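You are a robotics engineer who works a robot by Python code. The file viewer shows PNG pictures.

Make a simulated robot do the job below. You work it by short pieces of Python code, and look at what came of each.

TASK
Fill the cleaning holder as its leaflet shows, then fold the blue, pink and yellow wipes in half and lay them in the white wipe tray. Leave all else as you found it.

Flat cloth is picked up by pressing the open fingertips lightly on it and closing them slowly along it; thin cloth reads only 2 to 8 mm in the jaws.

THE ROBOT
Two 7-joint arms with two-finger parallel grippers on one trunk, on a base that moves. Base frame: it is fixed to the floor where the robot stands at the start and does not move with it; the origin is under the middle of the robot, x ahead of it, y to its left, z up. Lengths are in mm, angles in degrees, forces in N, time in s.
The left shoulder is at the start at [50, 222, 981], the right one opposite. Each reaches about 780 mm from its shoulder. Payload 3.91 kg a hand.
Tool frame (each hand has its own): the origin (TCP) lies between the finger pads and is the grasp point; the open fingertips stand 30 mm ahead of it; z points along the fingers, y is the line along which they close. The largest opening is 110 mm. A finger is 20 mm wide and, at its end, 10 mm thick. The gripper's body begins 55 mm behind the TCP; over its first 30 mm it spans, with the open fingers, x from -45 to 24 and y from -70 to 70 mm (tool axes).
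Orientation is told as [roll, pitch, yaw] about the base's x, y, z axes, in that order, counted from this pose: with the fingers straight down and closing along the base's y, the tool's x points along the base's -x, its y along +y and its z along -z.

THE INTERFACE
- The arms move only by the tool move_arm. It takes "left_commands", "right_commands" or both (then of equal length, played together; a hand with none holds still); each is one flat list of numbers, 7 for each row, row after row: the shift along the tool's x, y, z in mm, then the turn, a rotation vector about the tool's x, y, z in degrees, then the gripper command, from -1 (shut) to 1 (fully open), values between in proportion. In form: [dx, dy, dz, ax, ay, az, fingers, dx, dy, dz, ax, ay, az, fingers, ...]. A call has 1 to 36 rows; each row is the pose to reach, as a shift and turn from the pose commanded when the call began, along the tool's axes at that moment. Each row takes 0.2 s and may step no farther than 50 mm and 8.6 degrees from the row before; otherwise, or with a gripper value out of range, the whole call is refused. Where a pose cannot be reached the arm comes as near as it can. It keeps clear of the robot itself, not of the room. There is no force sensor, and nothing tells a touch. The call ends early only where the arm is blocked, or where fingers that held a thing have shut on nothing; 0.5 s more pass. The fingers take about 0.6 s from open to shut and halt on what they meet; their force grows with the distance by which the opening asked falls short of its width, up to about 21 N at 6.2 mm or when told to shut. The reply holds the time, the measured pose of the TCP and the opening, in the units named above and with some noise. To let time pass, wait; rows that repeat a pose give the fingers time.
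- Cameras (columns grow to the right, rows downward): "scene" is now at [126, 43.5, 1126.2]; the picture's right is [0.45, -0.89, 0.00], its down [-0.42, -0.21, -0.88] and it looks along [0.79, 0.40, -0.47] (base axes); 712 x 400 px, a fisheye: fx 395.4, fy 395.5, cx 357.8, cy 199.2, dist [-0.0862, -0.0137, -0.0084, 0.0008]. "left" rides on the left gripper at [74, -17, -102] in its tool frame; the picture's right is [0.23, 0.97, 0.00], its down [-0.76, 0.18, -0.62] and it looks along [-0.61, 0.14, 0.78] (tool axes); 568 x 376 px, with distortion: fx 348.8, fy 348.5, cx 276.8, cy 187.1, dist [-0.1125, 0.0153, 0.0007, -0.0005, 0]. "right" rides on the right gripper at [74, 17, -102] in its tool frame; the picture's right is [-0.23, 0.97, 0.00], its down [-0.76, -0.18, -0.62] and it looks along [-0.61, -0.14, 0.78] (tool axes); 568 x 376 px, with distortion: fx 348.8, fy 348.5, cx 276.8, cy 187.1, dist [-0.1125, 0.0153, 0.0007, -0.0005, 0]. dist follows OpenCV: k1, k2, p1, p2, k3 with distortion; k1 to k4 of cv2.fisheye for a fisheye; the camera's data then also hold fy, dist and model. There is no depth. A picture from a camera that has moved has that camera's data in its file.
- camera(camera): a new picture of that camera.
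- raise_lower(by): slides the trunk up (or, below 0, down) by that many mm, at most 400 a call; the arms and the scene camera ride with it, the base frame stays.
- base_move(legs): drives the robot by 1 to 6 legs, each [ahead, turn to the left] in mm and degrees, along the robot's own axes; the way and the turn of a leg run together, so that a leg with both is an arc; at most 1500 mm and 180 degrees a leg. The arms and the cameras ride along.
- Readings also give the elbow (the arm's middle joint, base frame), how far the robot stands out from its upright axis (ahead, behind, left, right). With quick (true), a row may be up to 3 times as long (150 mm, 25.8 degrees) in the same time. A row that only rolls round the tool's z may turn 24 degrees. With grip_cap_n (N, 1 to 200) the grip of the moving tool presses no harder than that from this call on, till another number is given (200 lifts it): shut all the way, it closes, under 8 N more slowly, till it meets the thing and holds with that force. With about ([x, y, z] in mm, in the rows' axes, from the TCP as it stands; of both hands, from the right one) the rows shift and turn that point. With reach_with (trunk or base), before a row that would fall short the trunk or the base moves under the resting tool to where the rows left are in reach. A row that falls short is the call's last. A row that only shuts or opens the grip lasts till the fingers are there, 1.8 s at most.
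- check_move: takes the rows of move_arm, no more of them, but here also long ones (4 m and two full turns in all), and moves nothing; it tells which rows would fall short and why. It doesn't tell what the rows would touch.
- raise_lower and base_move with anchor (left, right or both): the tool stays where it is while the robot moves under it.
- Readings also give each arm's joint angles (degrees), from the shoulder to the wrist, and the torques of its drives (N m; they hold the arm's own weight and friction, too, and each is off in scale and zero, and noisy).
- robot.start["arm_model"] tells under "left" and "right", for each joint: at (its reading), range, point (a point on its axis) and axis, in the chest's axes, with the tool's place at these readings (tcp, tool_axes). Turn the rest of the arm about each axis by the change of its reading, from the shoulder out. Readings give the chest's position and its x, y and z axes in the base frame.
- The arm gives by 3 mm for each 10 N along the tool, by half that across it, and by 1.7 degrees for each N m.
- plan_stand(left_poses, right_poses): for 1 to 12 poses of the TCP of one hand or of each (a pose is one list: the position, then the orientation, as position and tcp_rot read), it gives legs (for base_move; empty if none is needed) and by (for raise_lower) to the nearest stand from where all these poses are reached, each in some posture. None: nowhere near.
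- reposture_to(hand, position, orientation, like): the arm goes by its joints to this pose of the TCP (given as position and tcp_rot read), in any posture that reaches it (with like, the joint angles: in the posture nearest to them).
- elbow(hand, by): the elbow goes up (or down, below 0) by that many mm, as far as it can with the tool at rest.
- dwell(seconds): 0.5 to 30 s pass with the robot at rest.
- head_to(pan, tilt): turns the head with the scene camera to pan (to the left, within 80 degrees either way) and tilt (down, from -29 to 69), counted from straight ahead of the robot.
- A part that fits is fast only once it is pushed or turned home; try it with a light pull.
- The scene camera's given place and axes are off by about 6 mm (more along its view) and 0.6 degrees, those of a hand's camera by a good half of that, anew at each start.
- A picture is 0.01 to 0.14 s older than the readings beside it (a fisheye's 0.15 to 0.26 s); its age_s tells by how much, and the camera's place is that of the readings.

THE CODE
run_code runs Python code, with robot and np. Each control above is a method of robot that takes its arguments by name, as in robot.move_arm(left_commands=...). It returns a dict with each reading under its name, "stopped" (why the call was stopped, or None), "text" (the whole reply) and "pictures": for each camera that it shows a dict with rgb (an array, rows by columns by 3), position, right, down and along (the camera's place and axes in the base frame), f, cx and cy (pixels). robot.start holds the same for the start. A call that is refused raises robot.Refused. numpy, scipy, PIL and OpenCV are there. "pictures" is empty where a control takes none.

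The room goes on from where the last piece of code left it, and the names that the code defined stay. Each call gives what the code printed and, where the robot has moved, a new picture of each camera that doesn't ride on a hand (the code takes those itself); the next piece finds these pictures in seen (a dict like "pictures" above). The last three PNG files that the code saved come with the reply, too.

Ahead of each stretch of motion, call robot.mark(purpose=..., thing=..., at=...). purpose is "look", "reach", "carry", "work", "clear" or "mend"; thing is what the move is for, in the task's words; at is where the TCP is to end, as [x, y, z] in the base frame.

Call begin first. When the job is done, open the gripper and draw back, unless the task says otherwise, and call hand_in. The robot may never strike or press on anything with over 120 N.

Request:
begin()

```text
The code runs in /workdir/runs/start0.
t: 0.0
left_position: [292.7, 383.1, 953.5]
left_tcp_rot: [0.0, 0.0, 0.0]
left_opening: 109.9
left_joint angles: [19.0, 114.4, 0.4, 118.5, 120.3, -96.0, 26.1]
left_joint torques: [4.0, 10.77, 4.69, -2.29, -0.12, 0.09, -0.09]
left_elbow: [29.0, 493.0, 1103.0]
right_position: [403.3, 6.2, 1047.0]
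right_tcp_rot: [0.0, -0.1, 0.3]
right_opening: 109.9
right_joint angles: [134.0, 7.7, -102.0, 73.8, -47.0, 97.8, -116.0]
right_joint torques: [13.1, 2.66, 3.53, -3.27, -0.03, -0.07, 0.01]
right_elbow: [267.0, -243.0, 1184.0]
trunk travel left (down, up): [-223.0, 260.0]
robot x, y, heading: [3.1, -1.7, 0.2]
stands out: [450.0, 290.0, 560.0, 310.0]
chest position: [0.0, -0.0, 980.5]
chest axes: [[1.0, 0.0, 0.0], [0.0, 1.0, 0.0], [0.0, 0.0, 1.0]]
head pan, tilt: [26.8, 28.0]
at 0 s; pictures: scene
```

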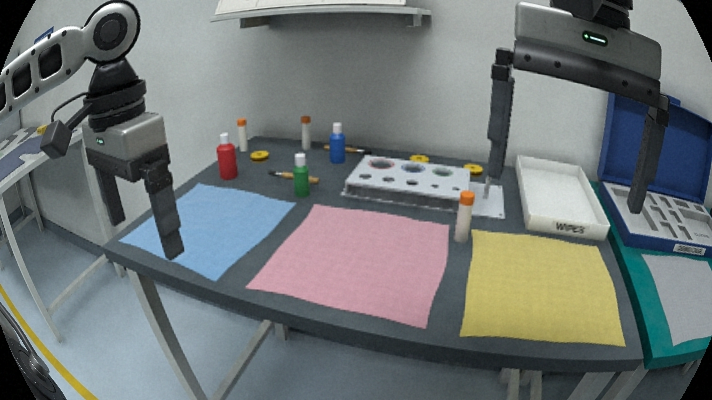

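```python
from PIL import Image
import cv2, json
print(robot.start.keys())
for k,v in robot.start.items():
    if k not in('pictures','text'): print(k,v)
P={}
for c in ['scene','left','right']:
    r=robot.camera(camera=c)
    p=r['pictures'][c]
    P[c]=p
    print({k:v for k,v in p.items() if k!='rgb'})
    im=Image.fromarray(p['rgb']); im=im.resize((im.width*2,im.height*2),Image.LANCZOS); im.save(f'{c}0.png')
```

```text
dict_keys(['stopped', 'text', 't', 'left_position', 'left_tcp_rot', 'left_opening', 'left_joint angles', 'left_joint torques', 'left_elbow', 'right_position', 'right_tcp_rot', 'right_opening', 'right_joint angles', 'right_joint torques', 'right_elbow', 'trunk travel left (down, up)', 'robot x, y, heading', 'stands out', 'chest position', 'chest axes', 'head pan, tilt', 'pictures', 'arm_model'])
stopped None
t 0.0
left_position [292.7, 383.1, 953.5]
left_tcp_rot [0.0, 0.0, 0.0]
left_opening 109.9
left_joint angles [19.0, 114.4, 0.4, 118.5, 120.3, -96.0, 26.1]
left_joint torques [4.0, 10.77, 4.69, -2.29, -0.12, 0.09, -0.09]
left_elbow [29.0, 493.0, 1103.0]
right_position [403.3, 6.2, 1047.0]
right_tcp_rot [0.0, -0.1, 0.3]
right_opening 109.9
right_joint angles [134.0, 7.7, -102.0, 73.8, -47.0, 97.8, -116.0]
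right_joint torques [13.1, 2.66, 3.53, -3.27, -0.03, -0.07, 0.01]
right_elbow [267.0, -243.0, 1184.0]
trunk travel left (down, up) [-223.0, 260.0]
robot x, y, heading [3.1, -1.7, 0.2]
stands out [450.0, 290.0, 560.0, 310.0]
chest position [0.0, -0.0, 980.5]
chest axes [[1.0, 0.0, 0.0], [0.0, 1.0, 0.0], [0.0, 0.0, 1.0]]
head pan, tilt [26.8, 28.0]
arm_model {'left': {'at': [19.03, 114.37, 0.38, 118.54, 120.29, -96.02, 26.09], 'range': [[-66.0, 170.0], [-23.0, 147.0], [-147.0, 147.0], [2.0, 144.0], [-164.0, 164.0], [-115.0, 115.0], [-172.0, 172.0]], 'point': [[50.0, 157.8, 0.0], [50.0, 222.2, 0.0], [38.0, 303.6, 34.8], [28.8, 493.3, 122.7], [117.8, 468.9, 142.4], [292.7, 383.2, 163.0], [292.7, 383.2, 108.0]], 'axis': [[0.0, -1.0, 0.0], [0.9453, 0.0, 0.3261], [0.1345, -0.9109, -0.3901], [0.3033, 0.4126, -0.8589], [-0.893, 0.4376, -0.1051], [-0.4401, -0.8979, 0.0005], [0.0, 0.0005, 1.0]], 'slides': [False, False, False, False, False, False, False], 'tcp': [292.7, 383.1, -27.0], 'tool_axes': [[-1.0, 0.0003, 0.0], [0.0003, 1.0, -0.0005], [0.0, -0.0005, -1.0]]}, 'right': {'at': [134.0, 7.75, -102.04, 73.76, -46.96, 97.77, -115.96], 'range': [[-66.0, 170.0], [-23.0, 147.0], [-147.0, 147.0], [2.0, 144.0], [-164.0, 164.0], [-115.0, 115.0], [-172.0, 172.0]], 'point': [[50.0, -157.8, 0.0], [50.0, -222.2, 0.0], [113.6, -234.3, 61.5], [266.9, -243.0, 203.7], [318.9, -168.7, 229.8], [403.0, 6.1, 256.5], [403.1, 6.1, 201.5]], 'axis': [[0.0, -1.0, 0.0], [0.6946, 0.0, -0.7194], [0.7128, -0.1348, 0.6883], [-0.6591, 0.2067, 0.7231], [0.4296, 0.8927, 0.1364], [-0.901, 0.4338, -0.0014], [0.0017, 0.0004, -1.0]], 'slides': [False, False, False, False, False, False, False], 'tcp': [403.3, 6.2, 66.5], 'tool_axes': [[-1.0, -0.0044, -0.0017], [-0.0044, 1.0, 0.0004], [0.0017, 0.0004, -1.0]]}}
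{'position': array([ 126. ,   43.5, 1126.2]), 'right': array([ 0.4516, -0.8922,  0.    ]), 'down': array([-0.4186, -0.2119, -0.8831]), 'along': array([ 0.7879,  0.3988, -0.4692]), 'f': 395.4, 'cx': 357.8, 'cy': 199.2, 'fy': 395.5, 'dist': array([-0.0862, -0.0137, -0.0084,  0.0008]), 'model': 'fisheye', 'age_s': 0.18}
{'position': array([ 218.7,  366.2, 1055. ]), 'right': array([-2.261e-01,  9.741e-01, -7.000e-04]), 'down': array([0.7616, 0.1771, 0.6234]), 'along': array([ 0.6074,  0.1404, -0.7819]), 'f': 348.8, 'cx': 276.8, 'cy': 187.1, 'fy': 348.5, 'dist': array([-0.1125,  0.0153,  0.0007, -0.0005,  0.    ]), 'model': 'radial', 'age_s': 0.042}
{'position': array([ 328.8,   23.4, 1148.5]), 'right': array([2.236e-01, 9.746e-01, 5.000e-04]), 'down': array([ 0.761 , -0.175 ,  0.6246]), 'along': array([ 0.609 , -0.1393, -0.7809]), 'f': 348.8, 'cx': 276.8, 'cy': 187.1, 'fy': 348.5, 'dist': array([-0.1125,  0.0153,  0.0007, -0.0005,  0.    ]), 'model': 'radial', 'age_s': 0.024}
at 0 s; pictures: scene0.png, left0.png, right0.png
```

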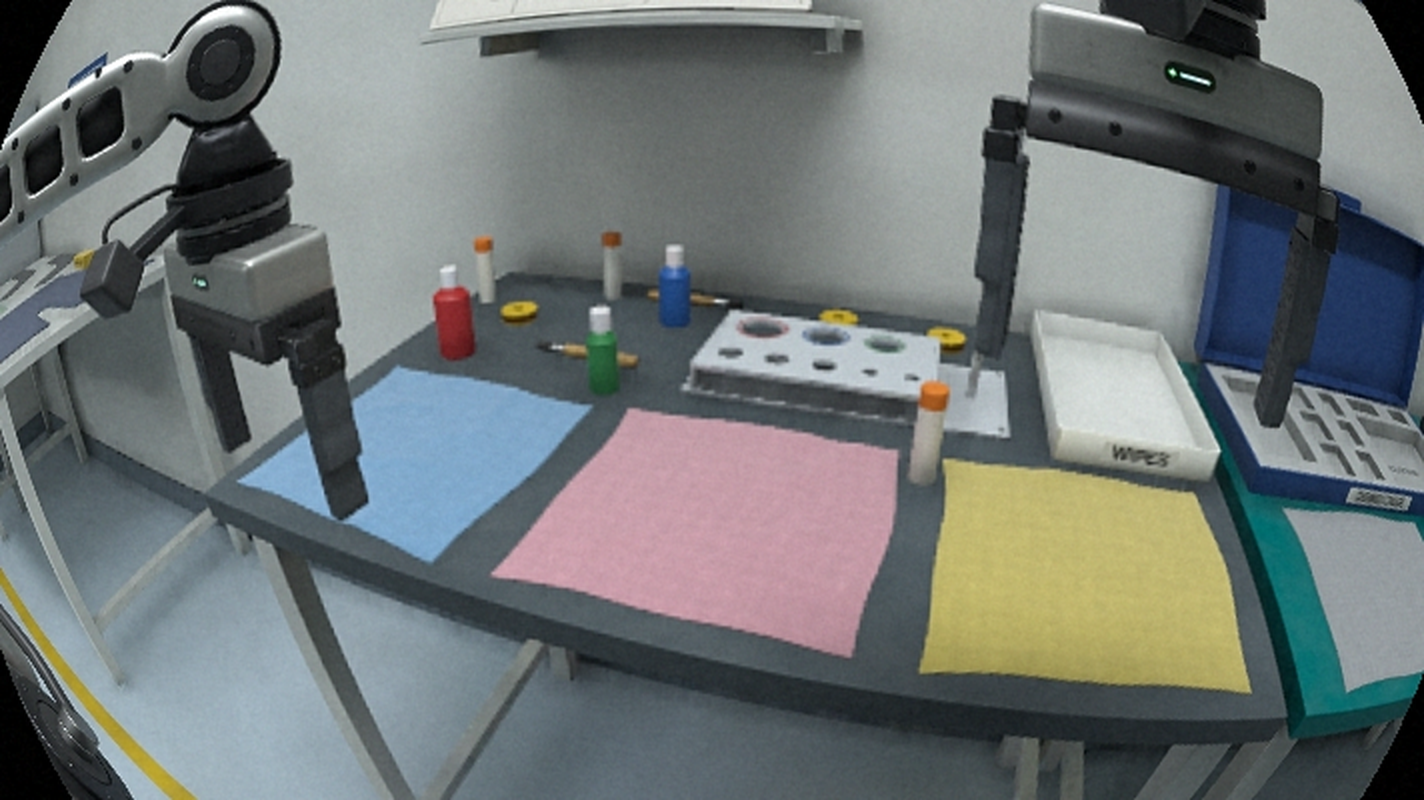

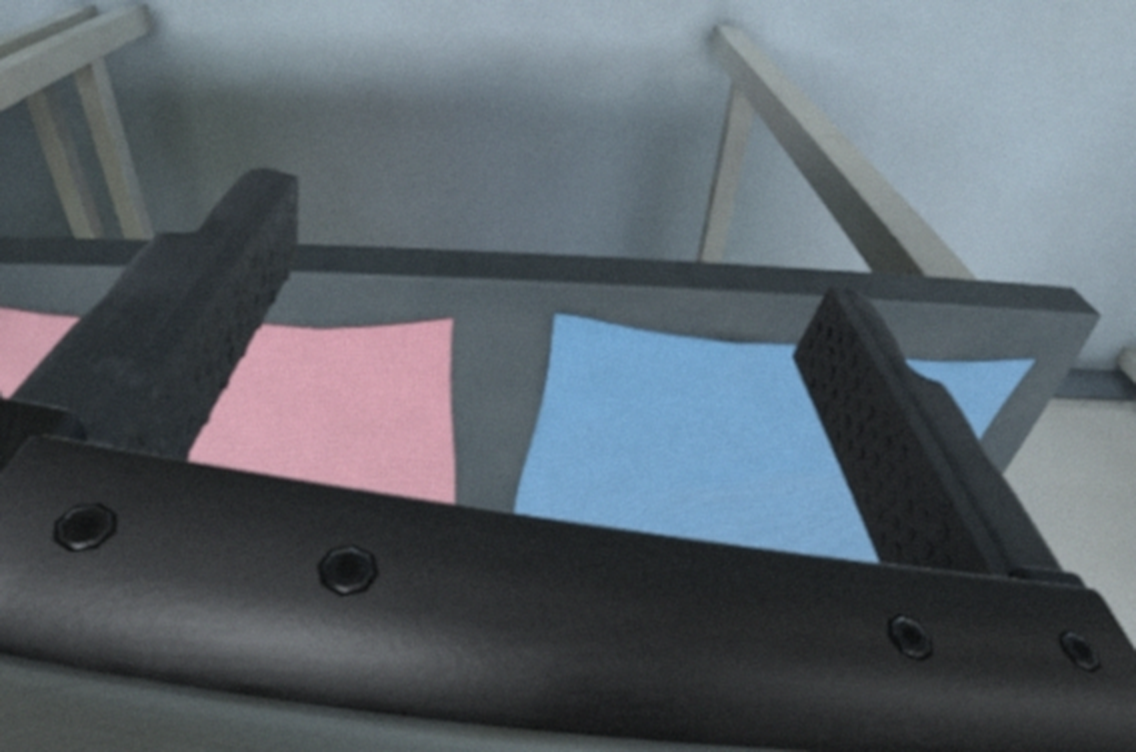

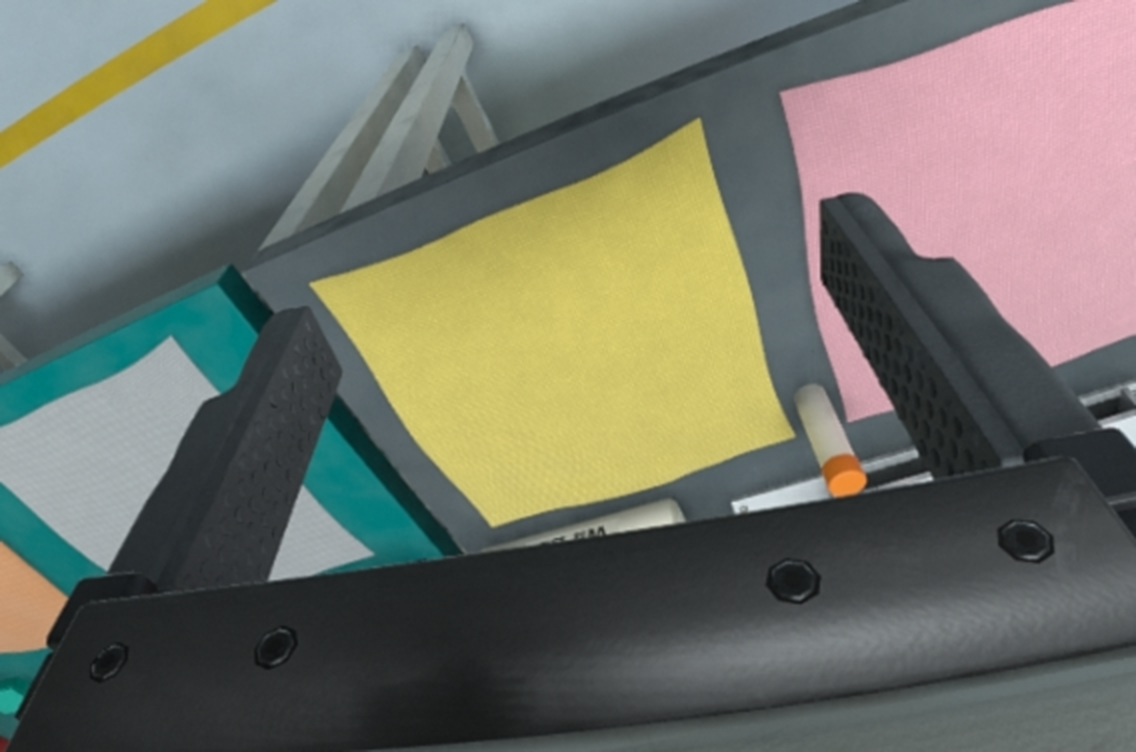

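```python
robot.mark(purpose="look",thing="leaflet",at=[292.7,383.1,953.5])
r=robot.head_to(pan=24,tilt=-2)
p=robot.camera(camera='scene')['pictures']['scene']; P['s1']=p
print({k:v for k,v in p.items() if k!='rgb'})
def show(p,name,s=2,box=None):
    im=Image.fromarray(p['rgb'] if isinstance(p,dict) else p)
    if box: im=im.crop(box)
    im=im.resize((int(im.width*s),int(im.height*s)),Image.LANCZOS); im.save(name+'.png')
show(p,'s1')
```

```text
{'position': array([ 126.7,   38.6, 1177.4]), 'right': array([ 0.4067, -0.9136,  0.    ]), 'down': array([ 0.0318,  0.0142, -0.9994]), 'along': array([0.913 , 0.4064, 0.0349]), 'f': 395.4, 'cx': 357.8, 'cy': 199.2, 'fy': 395.5, 'dist': array([-0.0862, -0.0137, -0.0084,  0.0008]), 'model': 'fisheye', 'age_s': 0.201}
at 1 s; pictures: scene, s1.png
```

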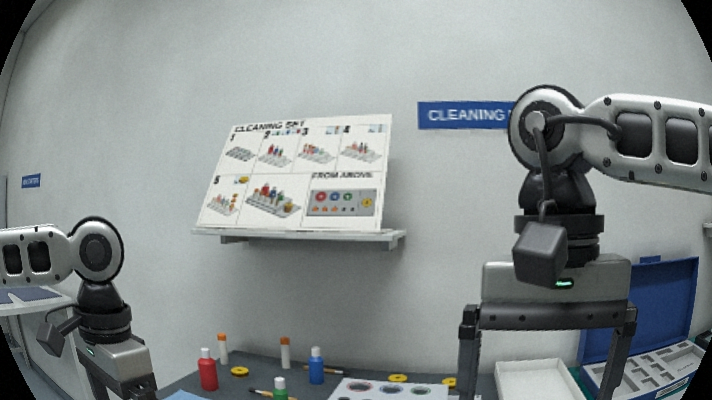

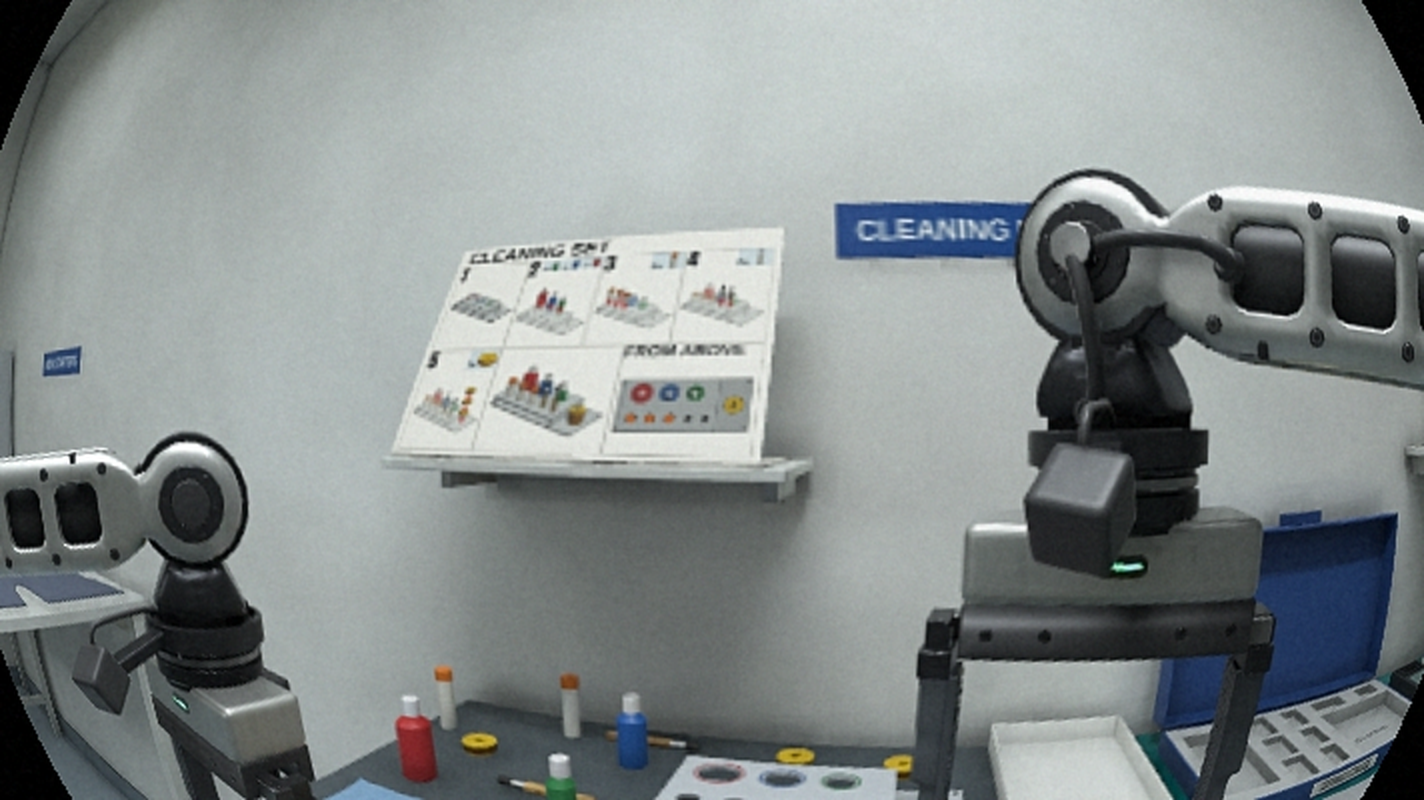

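```python
def avg(c,n=8):
    ps=[robot.camera(camera=c)['pictures'][c] for _ in range(n)]
    p=dict(ps[-1]); p['rgb']=np.mean([q['rgb'].astype(float) for q in ps],0).round().astype(np.uint8)
    return p
p=avg('scene',12); P['s1']=p
show(p,'s1z',7,(190,105,400,240))
```

```text
at 1 s; pictures: s1z.png
```

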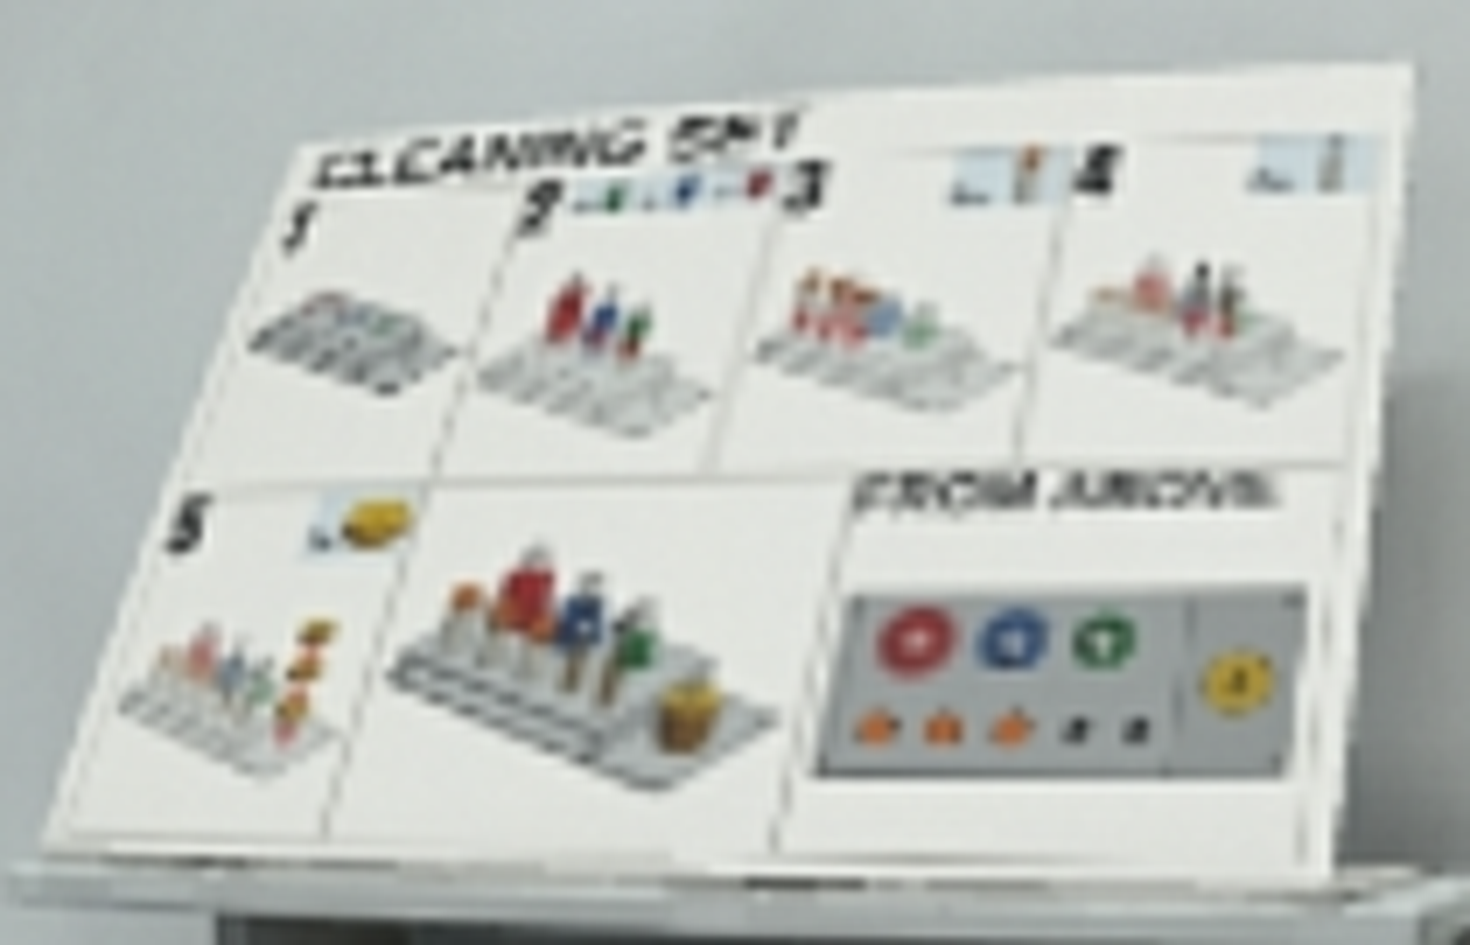

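```python
from scipy.spatial.transform import Rotation as Rot
from scipy.optimize import least_squares
def K(p): return np.array([[p['f'],0,p['cx']],[0,p['fy'],p['cy']],[0,0,1.]])
def Rc(p):
    M=np.array([p['right'],p['down'],p['along']],float); u,s,vt=np.linalg.svd(M); return u@vt
def ray(p,uv):
    uv=np.array(uv,float).reshape(-1,1,2)
    if p['model']=='fisheye': n=cv2.fisheye.undistortPoints(uv,K(p),np.array(p['dist'],float))
    else: n=cv2.undistortPointsIter(uv,K(p),np.array(p['dist'],float),None,None,(3,100,1e-9))
    n=n.reshape(-1,2); d=np.c_[n,np.ones(len(n))]@Rc(p); d/=np.linalg.norm(d,axis=1)[:,None]
    return d
def proj(p,X):
    X=np.array(X,float).reshape(-1,3); c=(X-p['position'])@Rc(p).T
    if p['model']=='fisheye':
        r=np.hypot(c[:,0],c[:,1]); th=np.arctan2(r,c[:,2]); k=p['dist']
        td=th*(1+k[0]*th**2+k[1]*th**4+k[2]*th**6+k[3]*th**8); s=td/np.maximum(r,1e-9)
        return np.c_[p['f']*c[:,0]*s+p['cx'],p['fy']*c[:,1]*s+p['cy']]
    return cv2.projectPoints(c,np.zeros(3),np.zeros(3),K(p),np.array(p['dist'],float))[0].reshape(-1,2)
def onz(p,uv,z):
    d=ray(p,uv); o=np.array(p['position']); t=(z-o[2])/d[:,2]; X=o+d*t[:,None]
    return X[0] if len(X)==1 else X
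def tri(obs):
    A=np.zeros((3,3));b=np.zeros(3)
    for p,uv in obs:
        d=ray(p,uv)[0]; M=np.eye(3)-np.outer(d,d); A+=M; b+=M@p['position']
    X=np.linalg.solve(A,b)
    return X,[np.round(proj(p,X)[0]-np.array(uv),1).tolist() for p,uv in obs]
np.set_printoptions(precision=1,suppress=True)
h=lambda x,y,s=2:((x+.5)/s-.5,(y+.5)/s-.5)
S,L,R=P['scene'],P['left'],P['right']
print(tri([(S,h(919,671)),(R,h(700,117))]))
print(tri([(S,h(1251,692)),(R,h(309,283))]))
print(tri([(S,h(945,459)),(R,h(795,437))]))
print(tri([(S,h(1195,492)),(R,h(493,527))]))
print(tri([(S,h(853,657)),(R,h(780,92))]))
print(tri([(S,h(492,574)),(L,h(453,318))]))
print(tri([(S,h(431,561)),(L,h(555,313))]))
print(tri([(S,h(238,482)),(L,h(1035,360))]))
print(tri([(S,h(934,387)),(R,h(848,481))]))
```

```text
(array([468.1,  74.9, 764.9]), [[0.4, 0.2], [0.5, -0.0]])
(array([ 520.4, -181.6,  760.1]), [[1.7, -0.3], [2.2, -0.7]])
(array([737.2, 122.8, 756.9]), [[-0.7, -0.4], [-0.9, -0.1]])
(array([ 798.2, -138.9,  748.9]), [[0.5, 0.0], [0.7, -0.2]])
(array([462.2, 118.4, 767.2]), [[-0.1, -0.1], [-0.2, 0.0]])
(array([411.1, 361. , 778.1]), [[-0.1, 0.1], [-0.0, 0.2]])
(array([396.1, 407.5, 780.2]), [[-0.1, 0.1], [-0.1, 0.2]])
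(array([372. , 669.2, 770.6]), [[-0.6, 0.5], [-0.8, 1.2]])
(array([692. , 134.8, 847.2]), [[-0.3, -0.2], [-0.5, -0.1]])
at 1 s; pictures: none, as the robot has not moved
```

```python
ZT=765
pts={'red':(457,352),'green':(604,388),'blue':(676,321),'tube1':(487,300),'tube2':(613,296),'tube3':(923,480),'disc1':(519,314),'disc2':(839,320),'disc3':(946,341),
'br1a':(537,347),'br1b':(637,361),'br2a':(648,295),'br2b':(742,304),'holdFL':(682,389),'holdFR':(1010,437),'holdBR':(1004,371),'trayFL':(1054,461),'trayFR':(1212,480),'tabFL':(205,493),'tabFR':(1285,718),'tabBL':(511,272),'tabB':(1030,332)}
for k,v in pts.items(): print(k,onz(S,h(*v),ZT))
def topview(p,z,x0,x1,y0,y1,s=1.0,name='top',grid=50):
    # image up = +x, left = +y
    xs=np.arange(x1,x0,-1/s); ys=np.arange(y1,y0,-1/s)
    XX,YY=np.meshgrid(xs,ys,indexing='ij'); X=np.c_[XX.ravel(),YY.ravel(),np.full(XX.size,z)]
    uv=proj(p,X).astype(np.float32)
    c=(X-p['position'])@Rc(p).T
    bad=(c[:,2]<=0)|((p['model']!='fisheye')&(np.hypot(c[:,0],c[:,1])>1.35*c[:,2]))
    uv[bad]=-10
    im=cv2.remap(p['rgb'],uv[:,0].reshape(XX.shape),uv[:,1].reshape(XX.shape),cv2.INTER_CUBIC)
    raw=im.copy()
    if grid:
        for x in np.arange(np.ceil(x0/grid)*grid,x1,grid):
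            v=int((x1-x)*s); im[v:v+1]=(im[v:v+1]*.6+np.array([255,255,0])*.4).astype(np.uint8); cv2.putText(im,str(int(x)),(2,v-2),0,.4,(255,255,255),1)
        for y in np.arange(np.ceil(y0/grid)*grid,y1,grid):
            u=int((y1-y)*s); im[:,u:u+1]=(im[:,u:u+1]*.6+np.array([255,255,0])*.4).astype(np.uint8); cv2.putText(im,str(int(y)),(u+2,12),0,.4,(255,255,255),1)
    if name: Image.fromarray(im).save(name+'.png')
    return raw
topview(S,ZT,300,1200,-350,850,1.1,grid=100)
show(S,'sz',5,(200,100,520,250))
```

```text
red [700.3 670.4 765. ]
green [702.4 461.9 765. ]
blue [888.9 483.7 765. ]
tube1 [846.6 754.4 765. ]
tube2 [928.4 601.5 765. ]
tube3 [681.6 130.  765. ]
disc1 [824.5 677.6 765. ]
disc2 [983.3 309.4 765. ]
disc3 [985.3 174.  765. ]
br1a [752.9 589.9 765. ]
br1b [771.7 465.7 765. ]
br2a [951.3 561.3 765. ]
br2b [976.2 437.  765. ]
holdFL [736.  390.4 765. ]
holdFR [789.6  68.  765. ]
holdBR [936.   94.9 765. ]
trayFL [764.1  20.5 765. ]
trayFR [ 800.  -152.6  765. ]
tabFL [342.9 698.1 765. ]
tabFR [ 491.9 -210.   765. ]
tabBL [952.3 801.7 765. ]
tabB [1072.9   77.6  765. ]
at 1 s; pictures: top.png, sz.png
```

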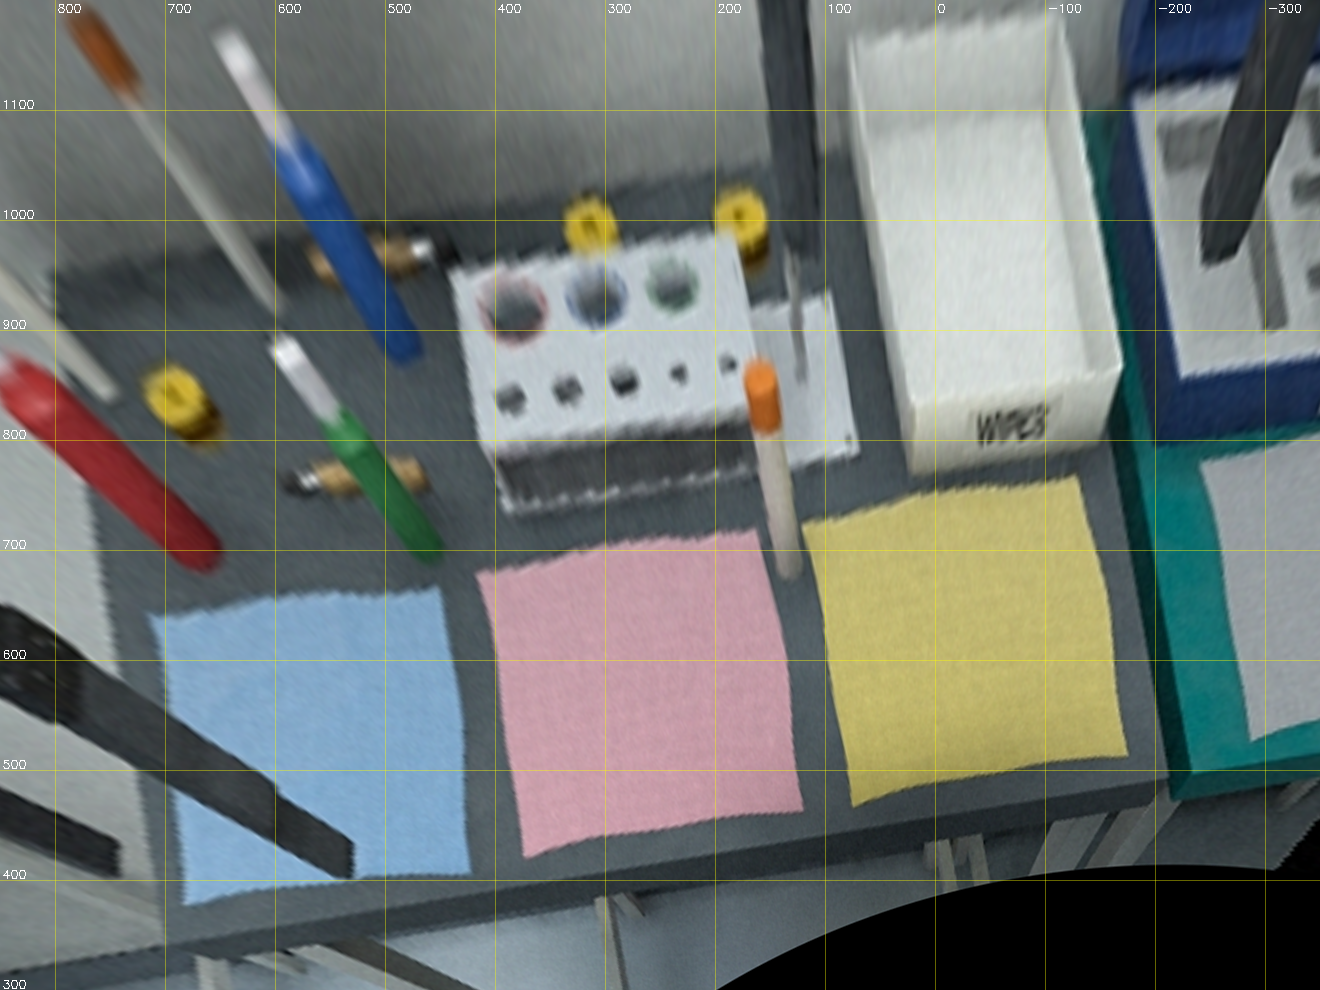

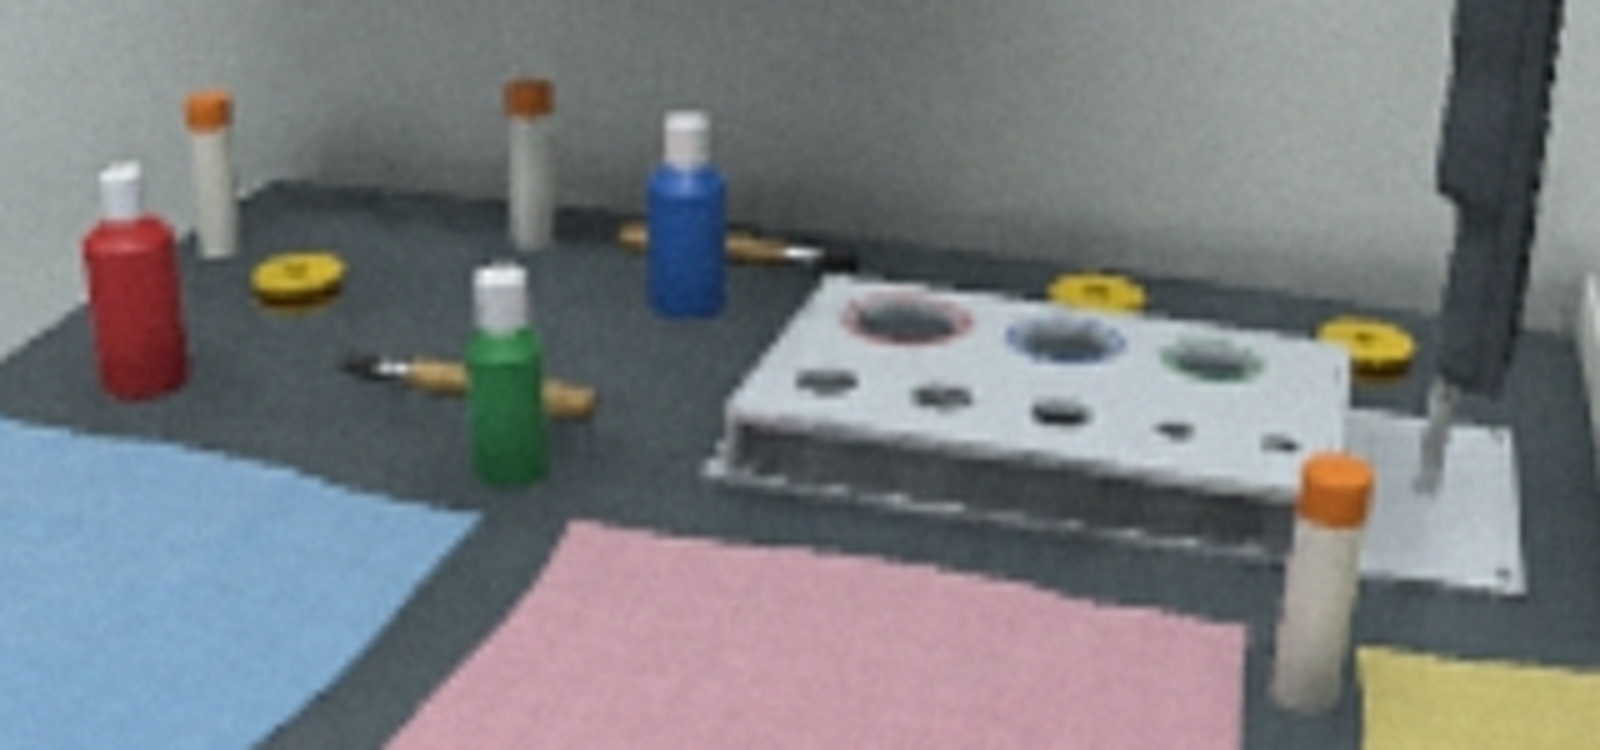

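```python
robot.mark(purpose="look",thing="room for the base at the table",at=[292.7,383.1,953.5])
r=robot.head_to(pan=24,tilt=62)
p=avg('scene',4); P['s2']=p
print({k:v for k,v in p.items() if k!='rgb'})
show(p,'s2')
topview(p,0,-400,1300,-600,1100,0.6,grid=100,name='floor')
```

```text
{'position': array([ 101.3,   27.2, 1076.2]), 'right': array([ 0.4, -0.9,  0. ]), 'down': array([-0.8, -0.4, -0.5]), 'along': array([ 0.4,  0.2, -0.9]), 'f': 395.4, 'cx': 357.8, 'cy': 199.2, 'fy': 395.5, 'dist': array([-0.1, -0. , -0. ,  0. ]), 'model': 'fisheye', 'age_s': 0.178}
at 3 s; pictures: scene, s2.png, floor.png
```

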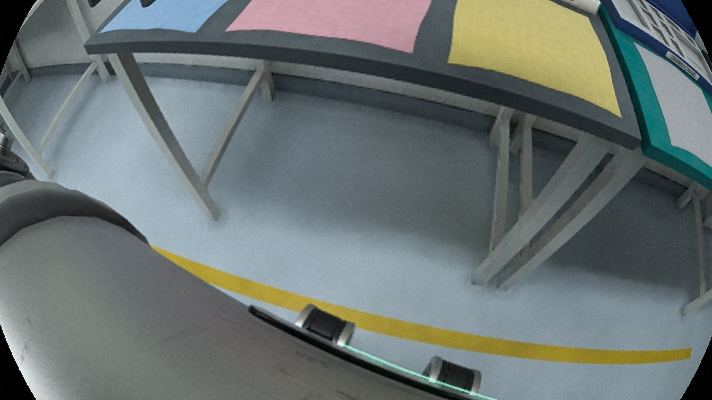

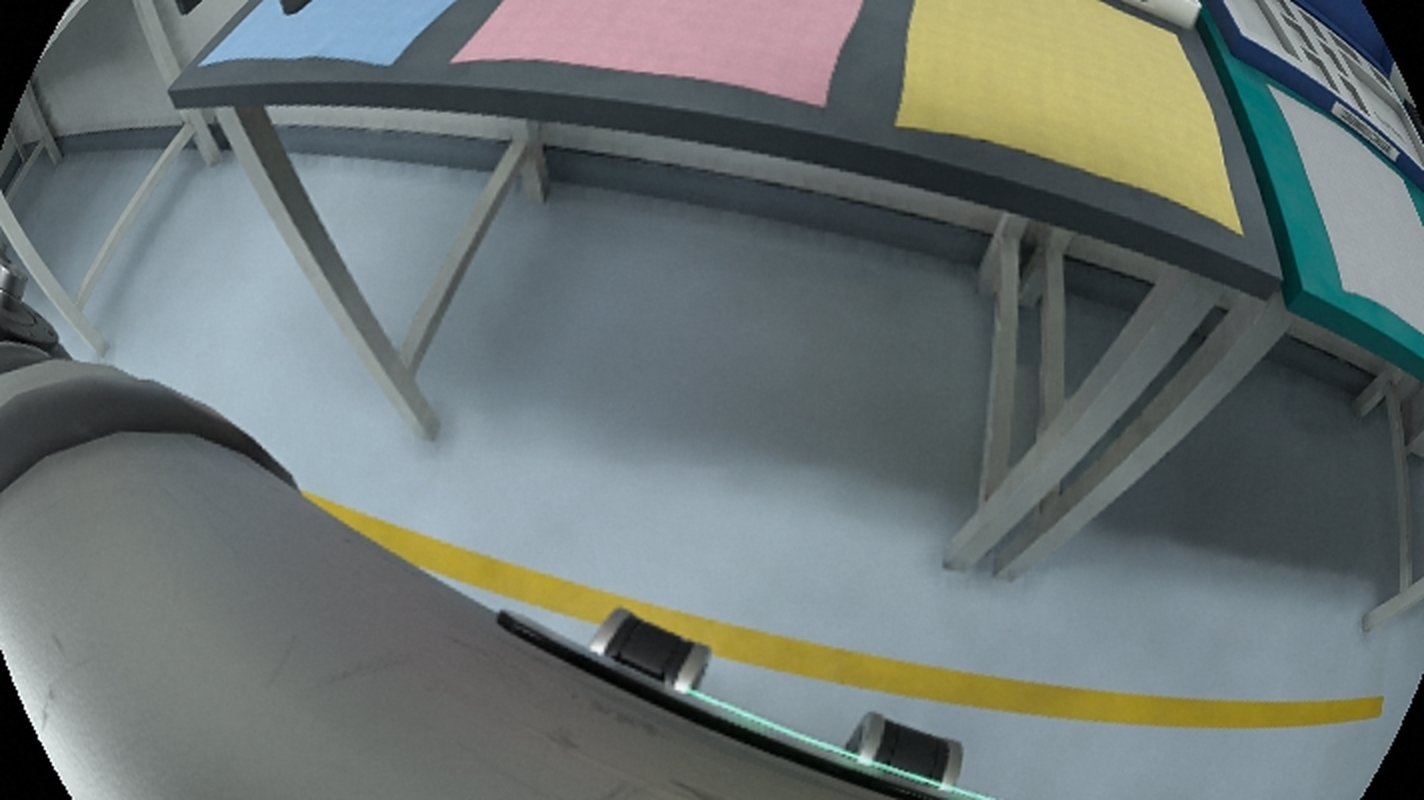

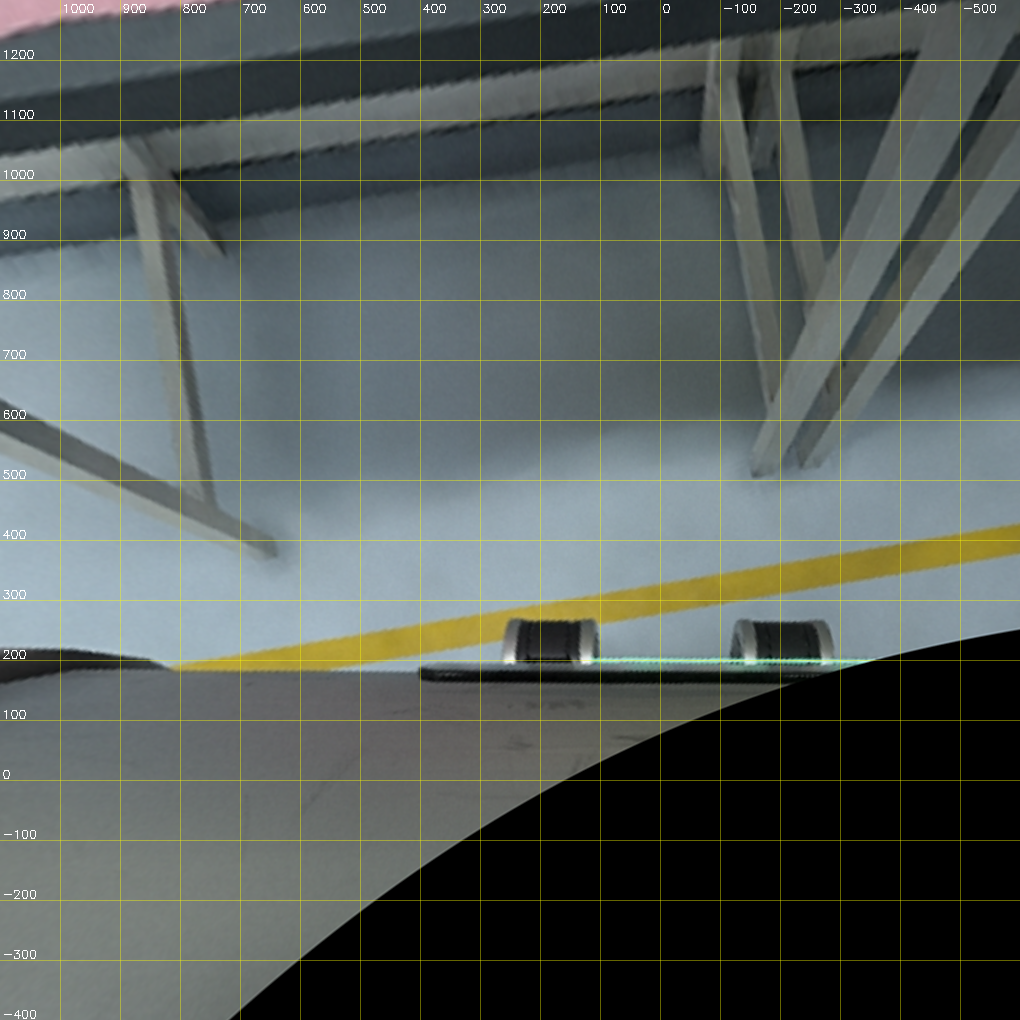

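```python
np.set_printoptions(precision=2,suppress=True)
TH=np.radians(9.3); TO=np.array([417.,244.,0])
RT=Rot.from_euler('z',TH).as_matrix()
def T2B(p): return RT@np.array(p,float)+TO
def B2T(p): return (np.array(p,float)-TO)@RT
def simlegs(legs,s=(0,0,0)):
    x,y,a=s; a=np.radians(a)
    for d,t in legs:
        t=np.radians(t)
        if abs(t)<1e-6: x+=d*np.cos(a); y+=d*np.sin(a)
        else: x+=d/t*(np.sin(a+t)-np.sin(a)); y-=d/t*(np.cos(a+t)-np.cos(a))
        a+=t
    return x,y,np.degrees(a)
legs=[[0,78],[275,0],[70,-68.7]]
e=simlegs(legs); print(e,B2T([e[0],e[1],0]))
robot.mark(purpose="reach",thing="stand at the table with the cleaning holder",at=[e[0]+227,e[1]+425,953.5])
r=robot.base_move(legs=legs); print(r['text'])
r=robot.head_to(pan=0,tilt=22)
p=avg('scene',8); P['s3']=p
print({k:v for k,v in p.items() if k!='rgb'})
show(p,'s3')
```

```text
(np.float64(104.84552378469373), np.float64(314.46532615554906), np.float64(9.299999999999994)) [-296.66  119.98    0.  ]
t: 11.4
left_position: [336.9, 735.1, 953.5]
left_tcp_rot: [0.0, 0.0, 9.1]
left_opening: 109.9
left_joint angles: [19.0, 114.4, 0.5, 118.6, 120.3, -96.0, 26.1]
left_joint torques: [4.43, 10.01, 4.58, -2.32, -0.13, 0.07, -0.08]
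left_elbow: [59.0, 802.0, 1103.0]
right_position: [505.4, 380.2, 1046.8]
right_tcp_rot: [0.0, -0.1, 9.3]
right_opening: 109.9
right_joint angles: [133.9, 7.9, -101.9, 73.9, -47.1, 97.8, -115.9]
right_joint torques: [13.07, 2.45, 3.63, -3.73, -0.06, -0.04, -0.01]
right_elbow: [411.0, 112.0, 1184.0]
trunk travel left (down, up): [-223.0, 260.0]
robot x, y, heading: [111.4, 312.9, 9.1]
stands out: [450.0, 290.0, 560.0, 310.0]
chest position: [108.3, 310.8, 980.5]
chest axes: [[0.9875, 0.1578, 0.0001], [-0.1578, 0.9875, -0.0001], [-0.0001, 0.0, 1.0]]
head pan, tilt: [24.0, 62.0]
{'position': array([ 244.9,  332.6, 1136.3]), 'right': array([ 0.16, -0.99,  0.  ]), 'down': array([-0.37, -0.06, -0.93]), 'along': array([ 0.92,  0.15, -0.38]), 'f': 395.4, 'cx': 357.8, 'cy': 199.2, 'fy': 395.5, 'dist': array([-0.09, -0.01, -0.01,  0.  ]), 'model': 'fisheye', 'age_s': 0.177}
at 13 s; pictures: scene, s3.png
```

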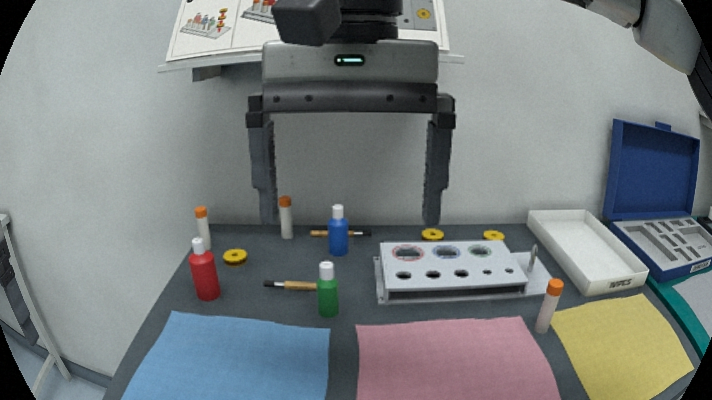

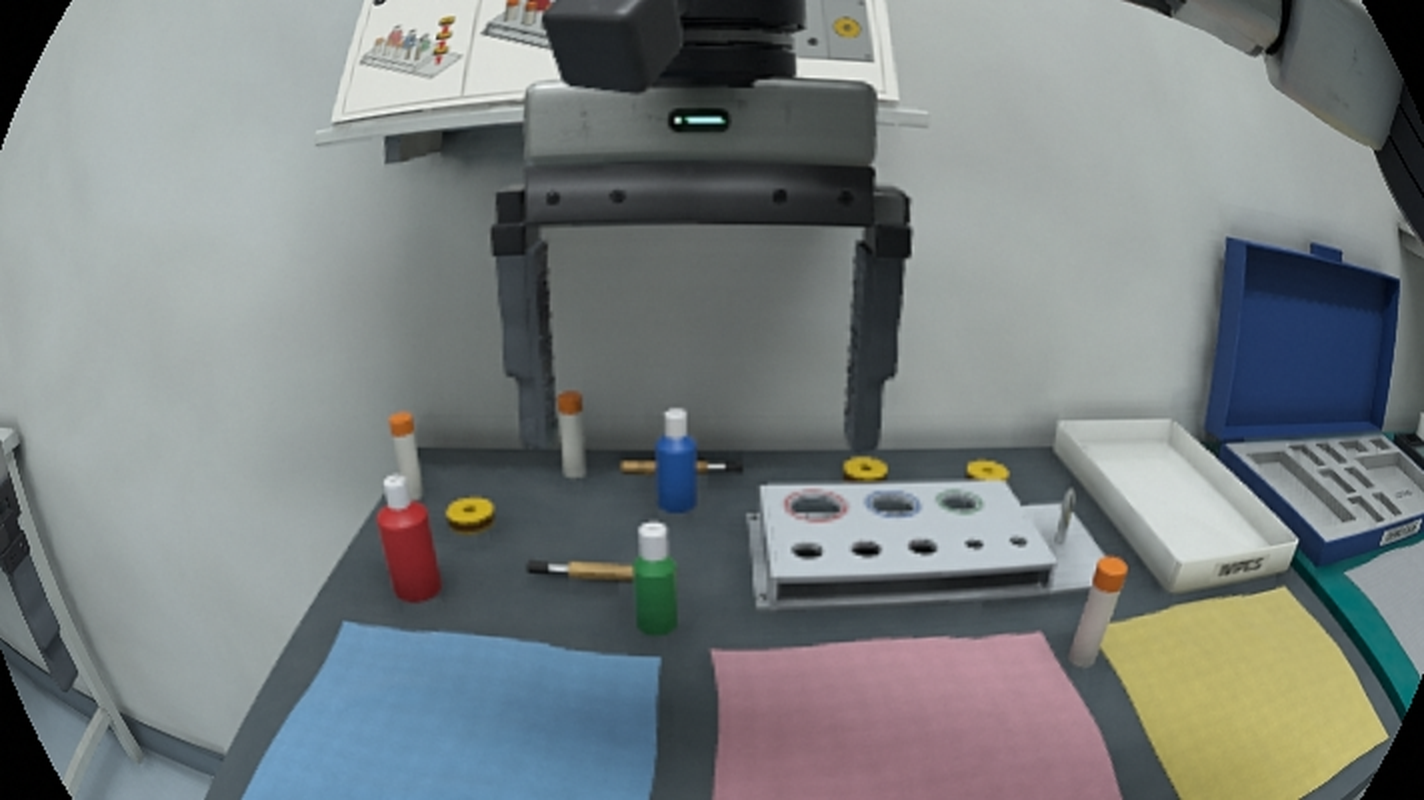

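```python
P['L2']=avg('left',4); P['R2']=avg('right',4)
show(P['s3'],'s3a',6,(180,180,400,330)); show(P['s3'],'s3b',5,(360,195,660,345)); show(P['R2'],'R2')
```

```text
at 13 s; pictures: s3a.png, s3b.png, R2.png
```

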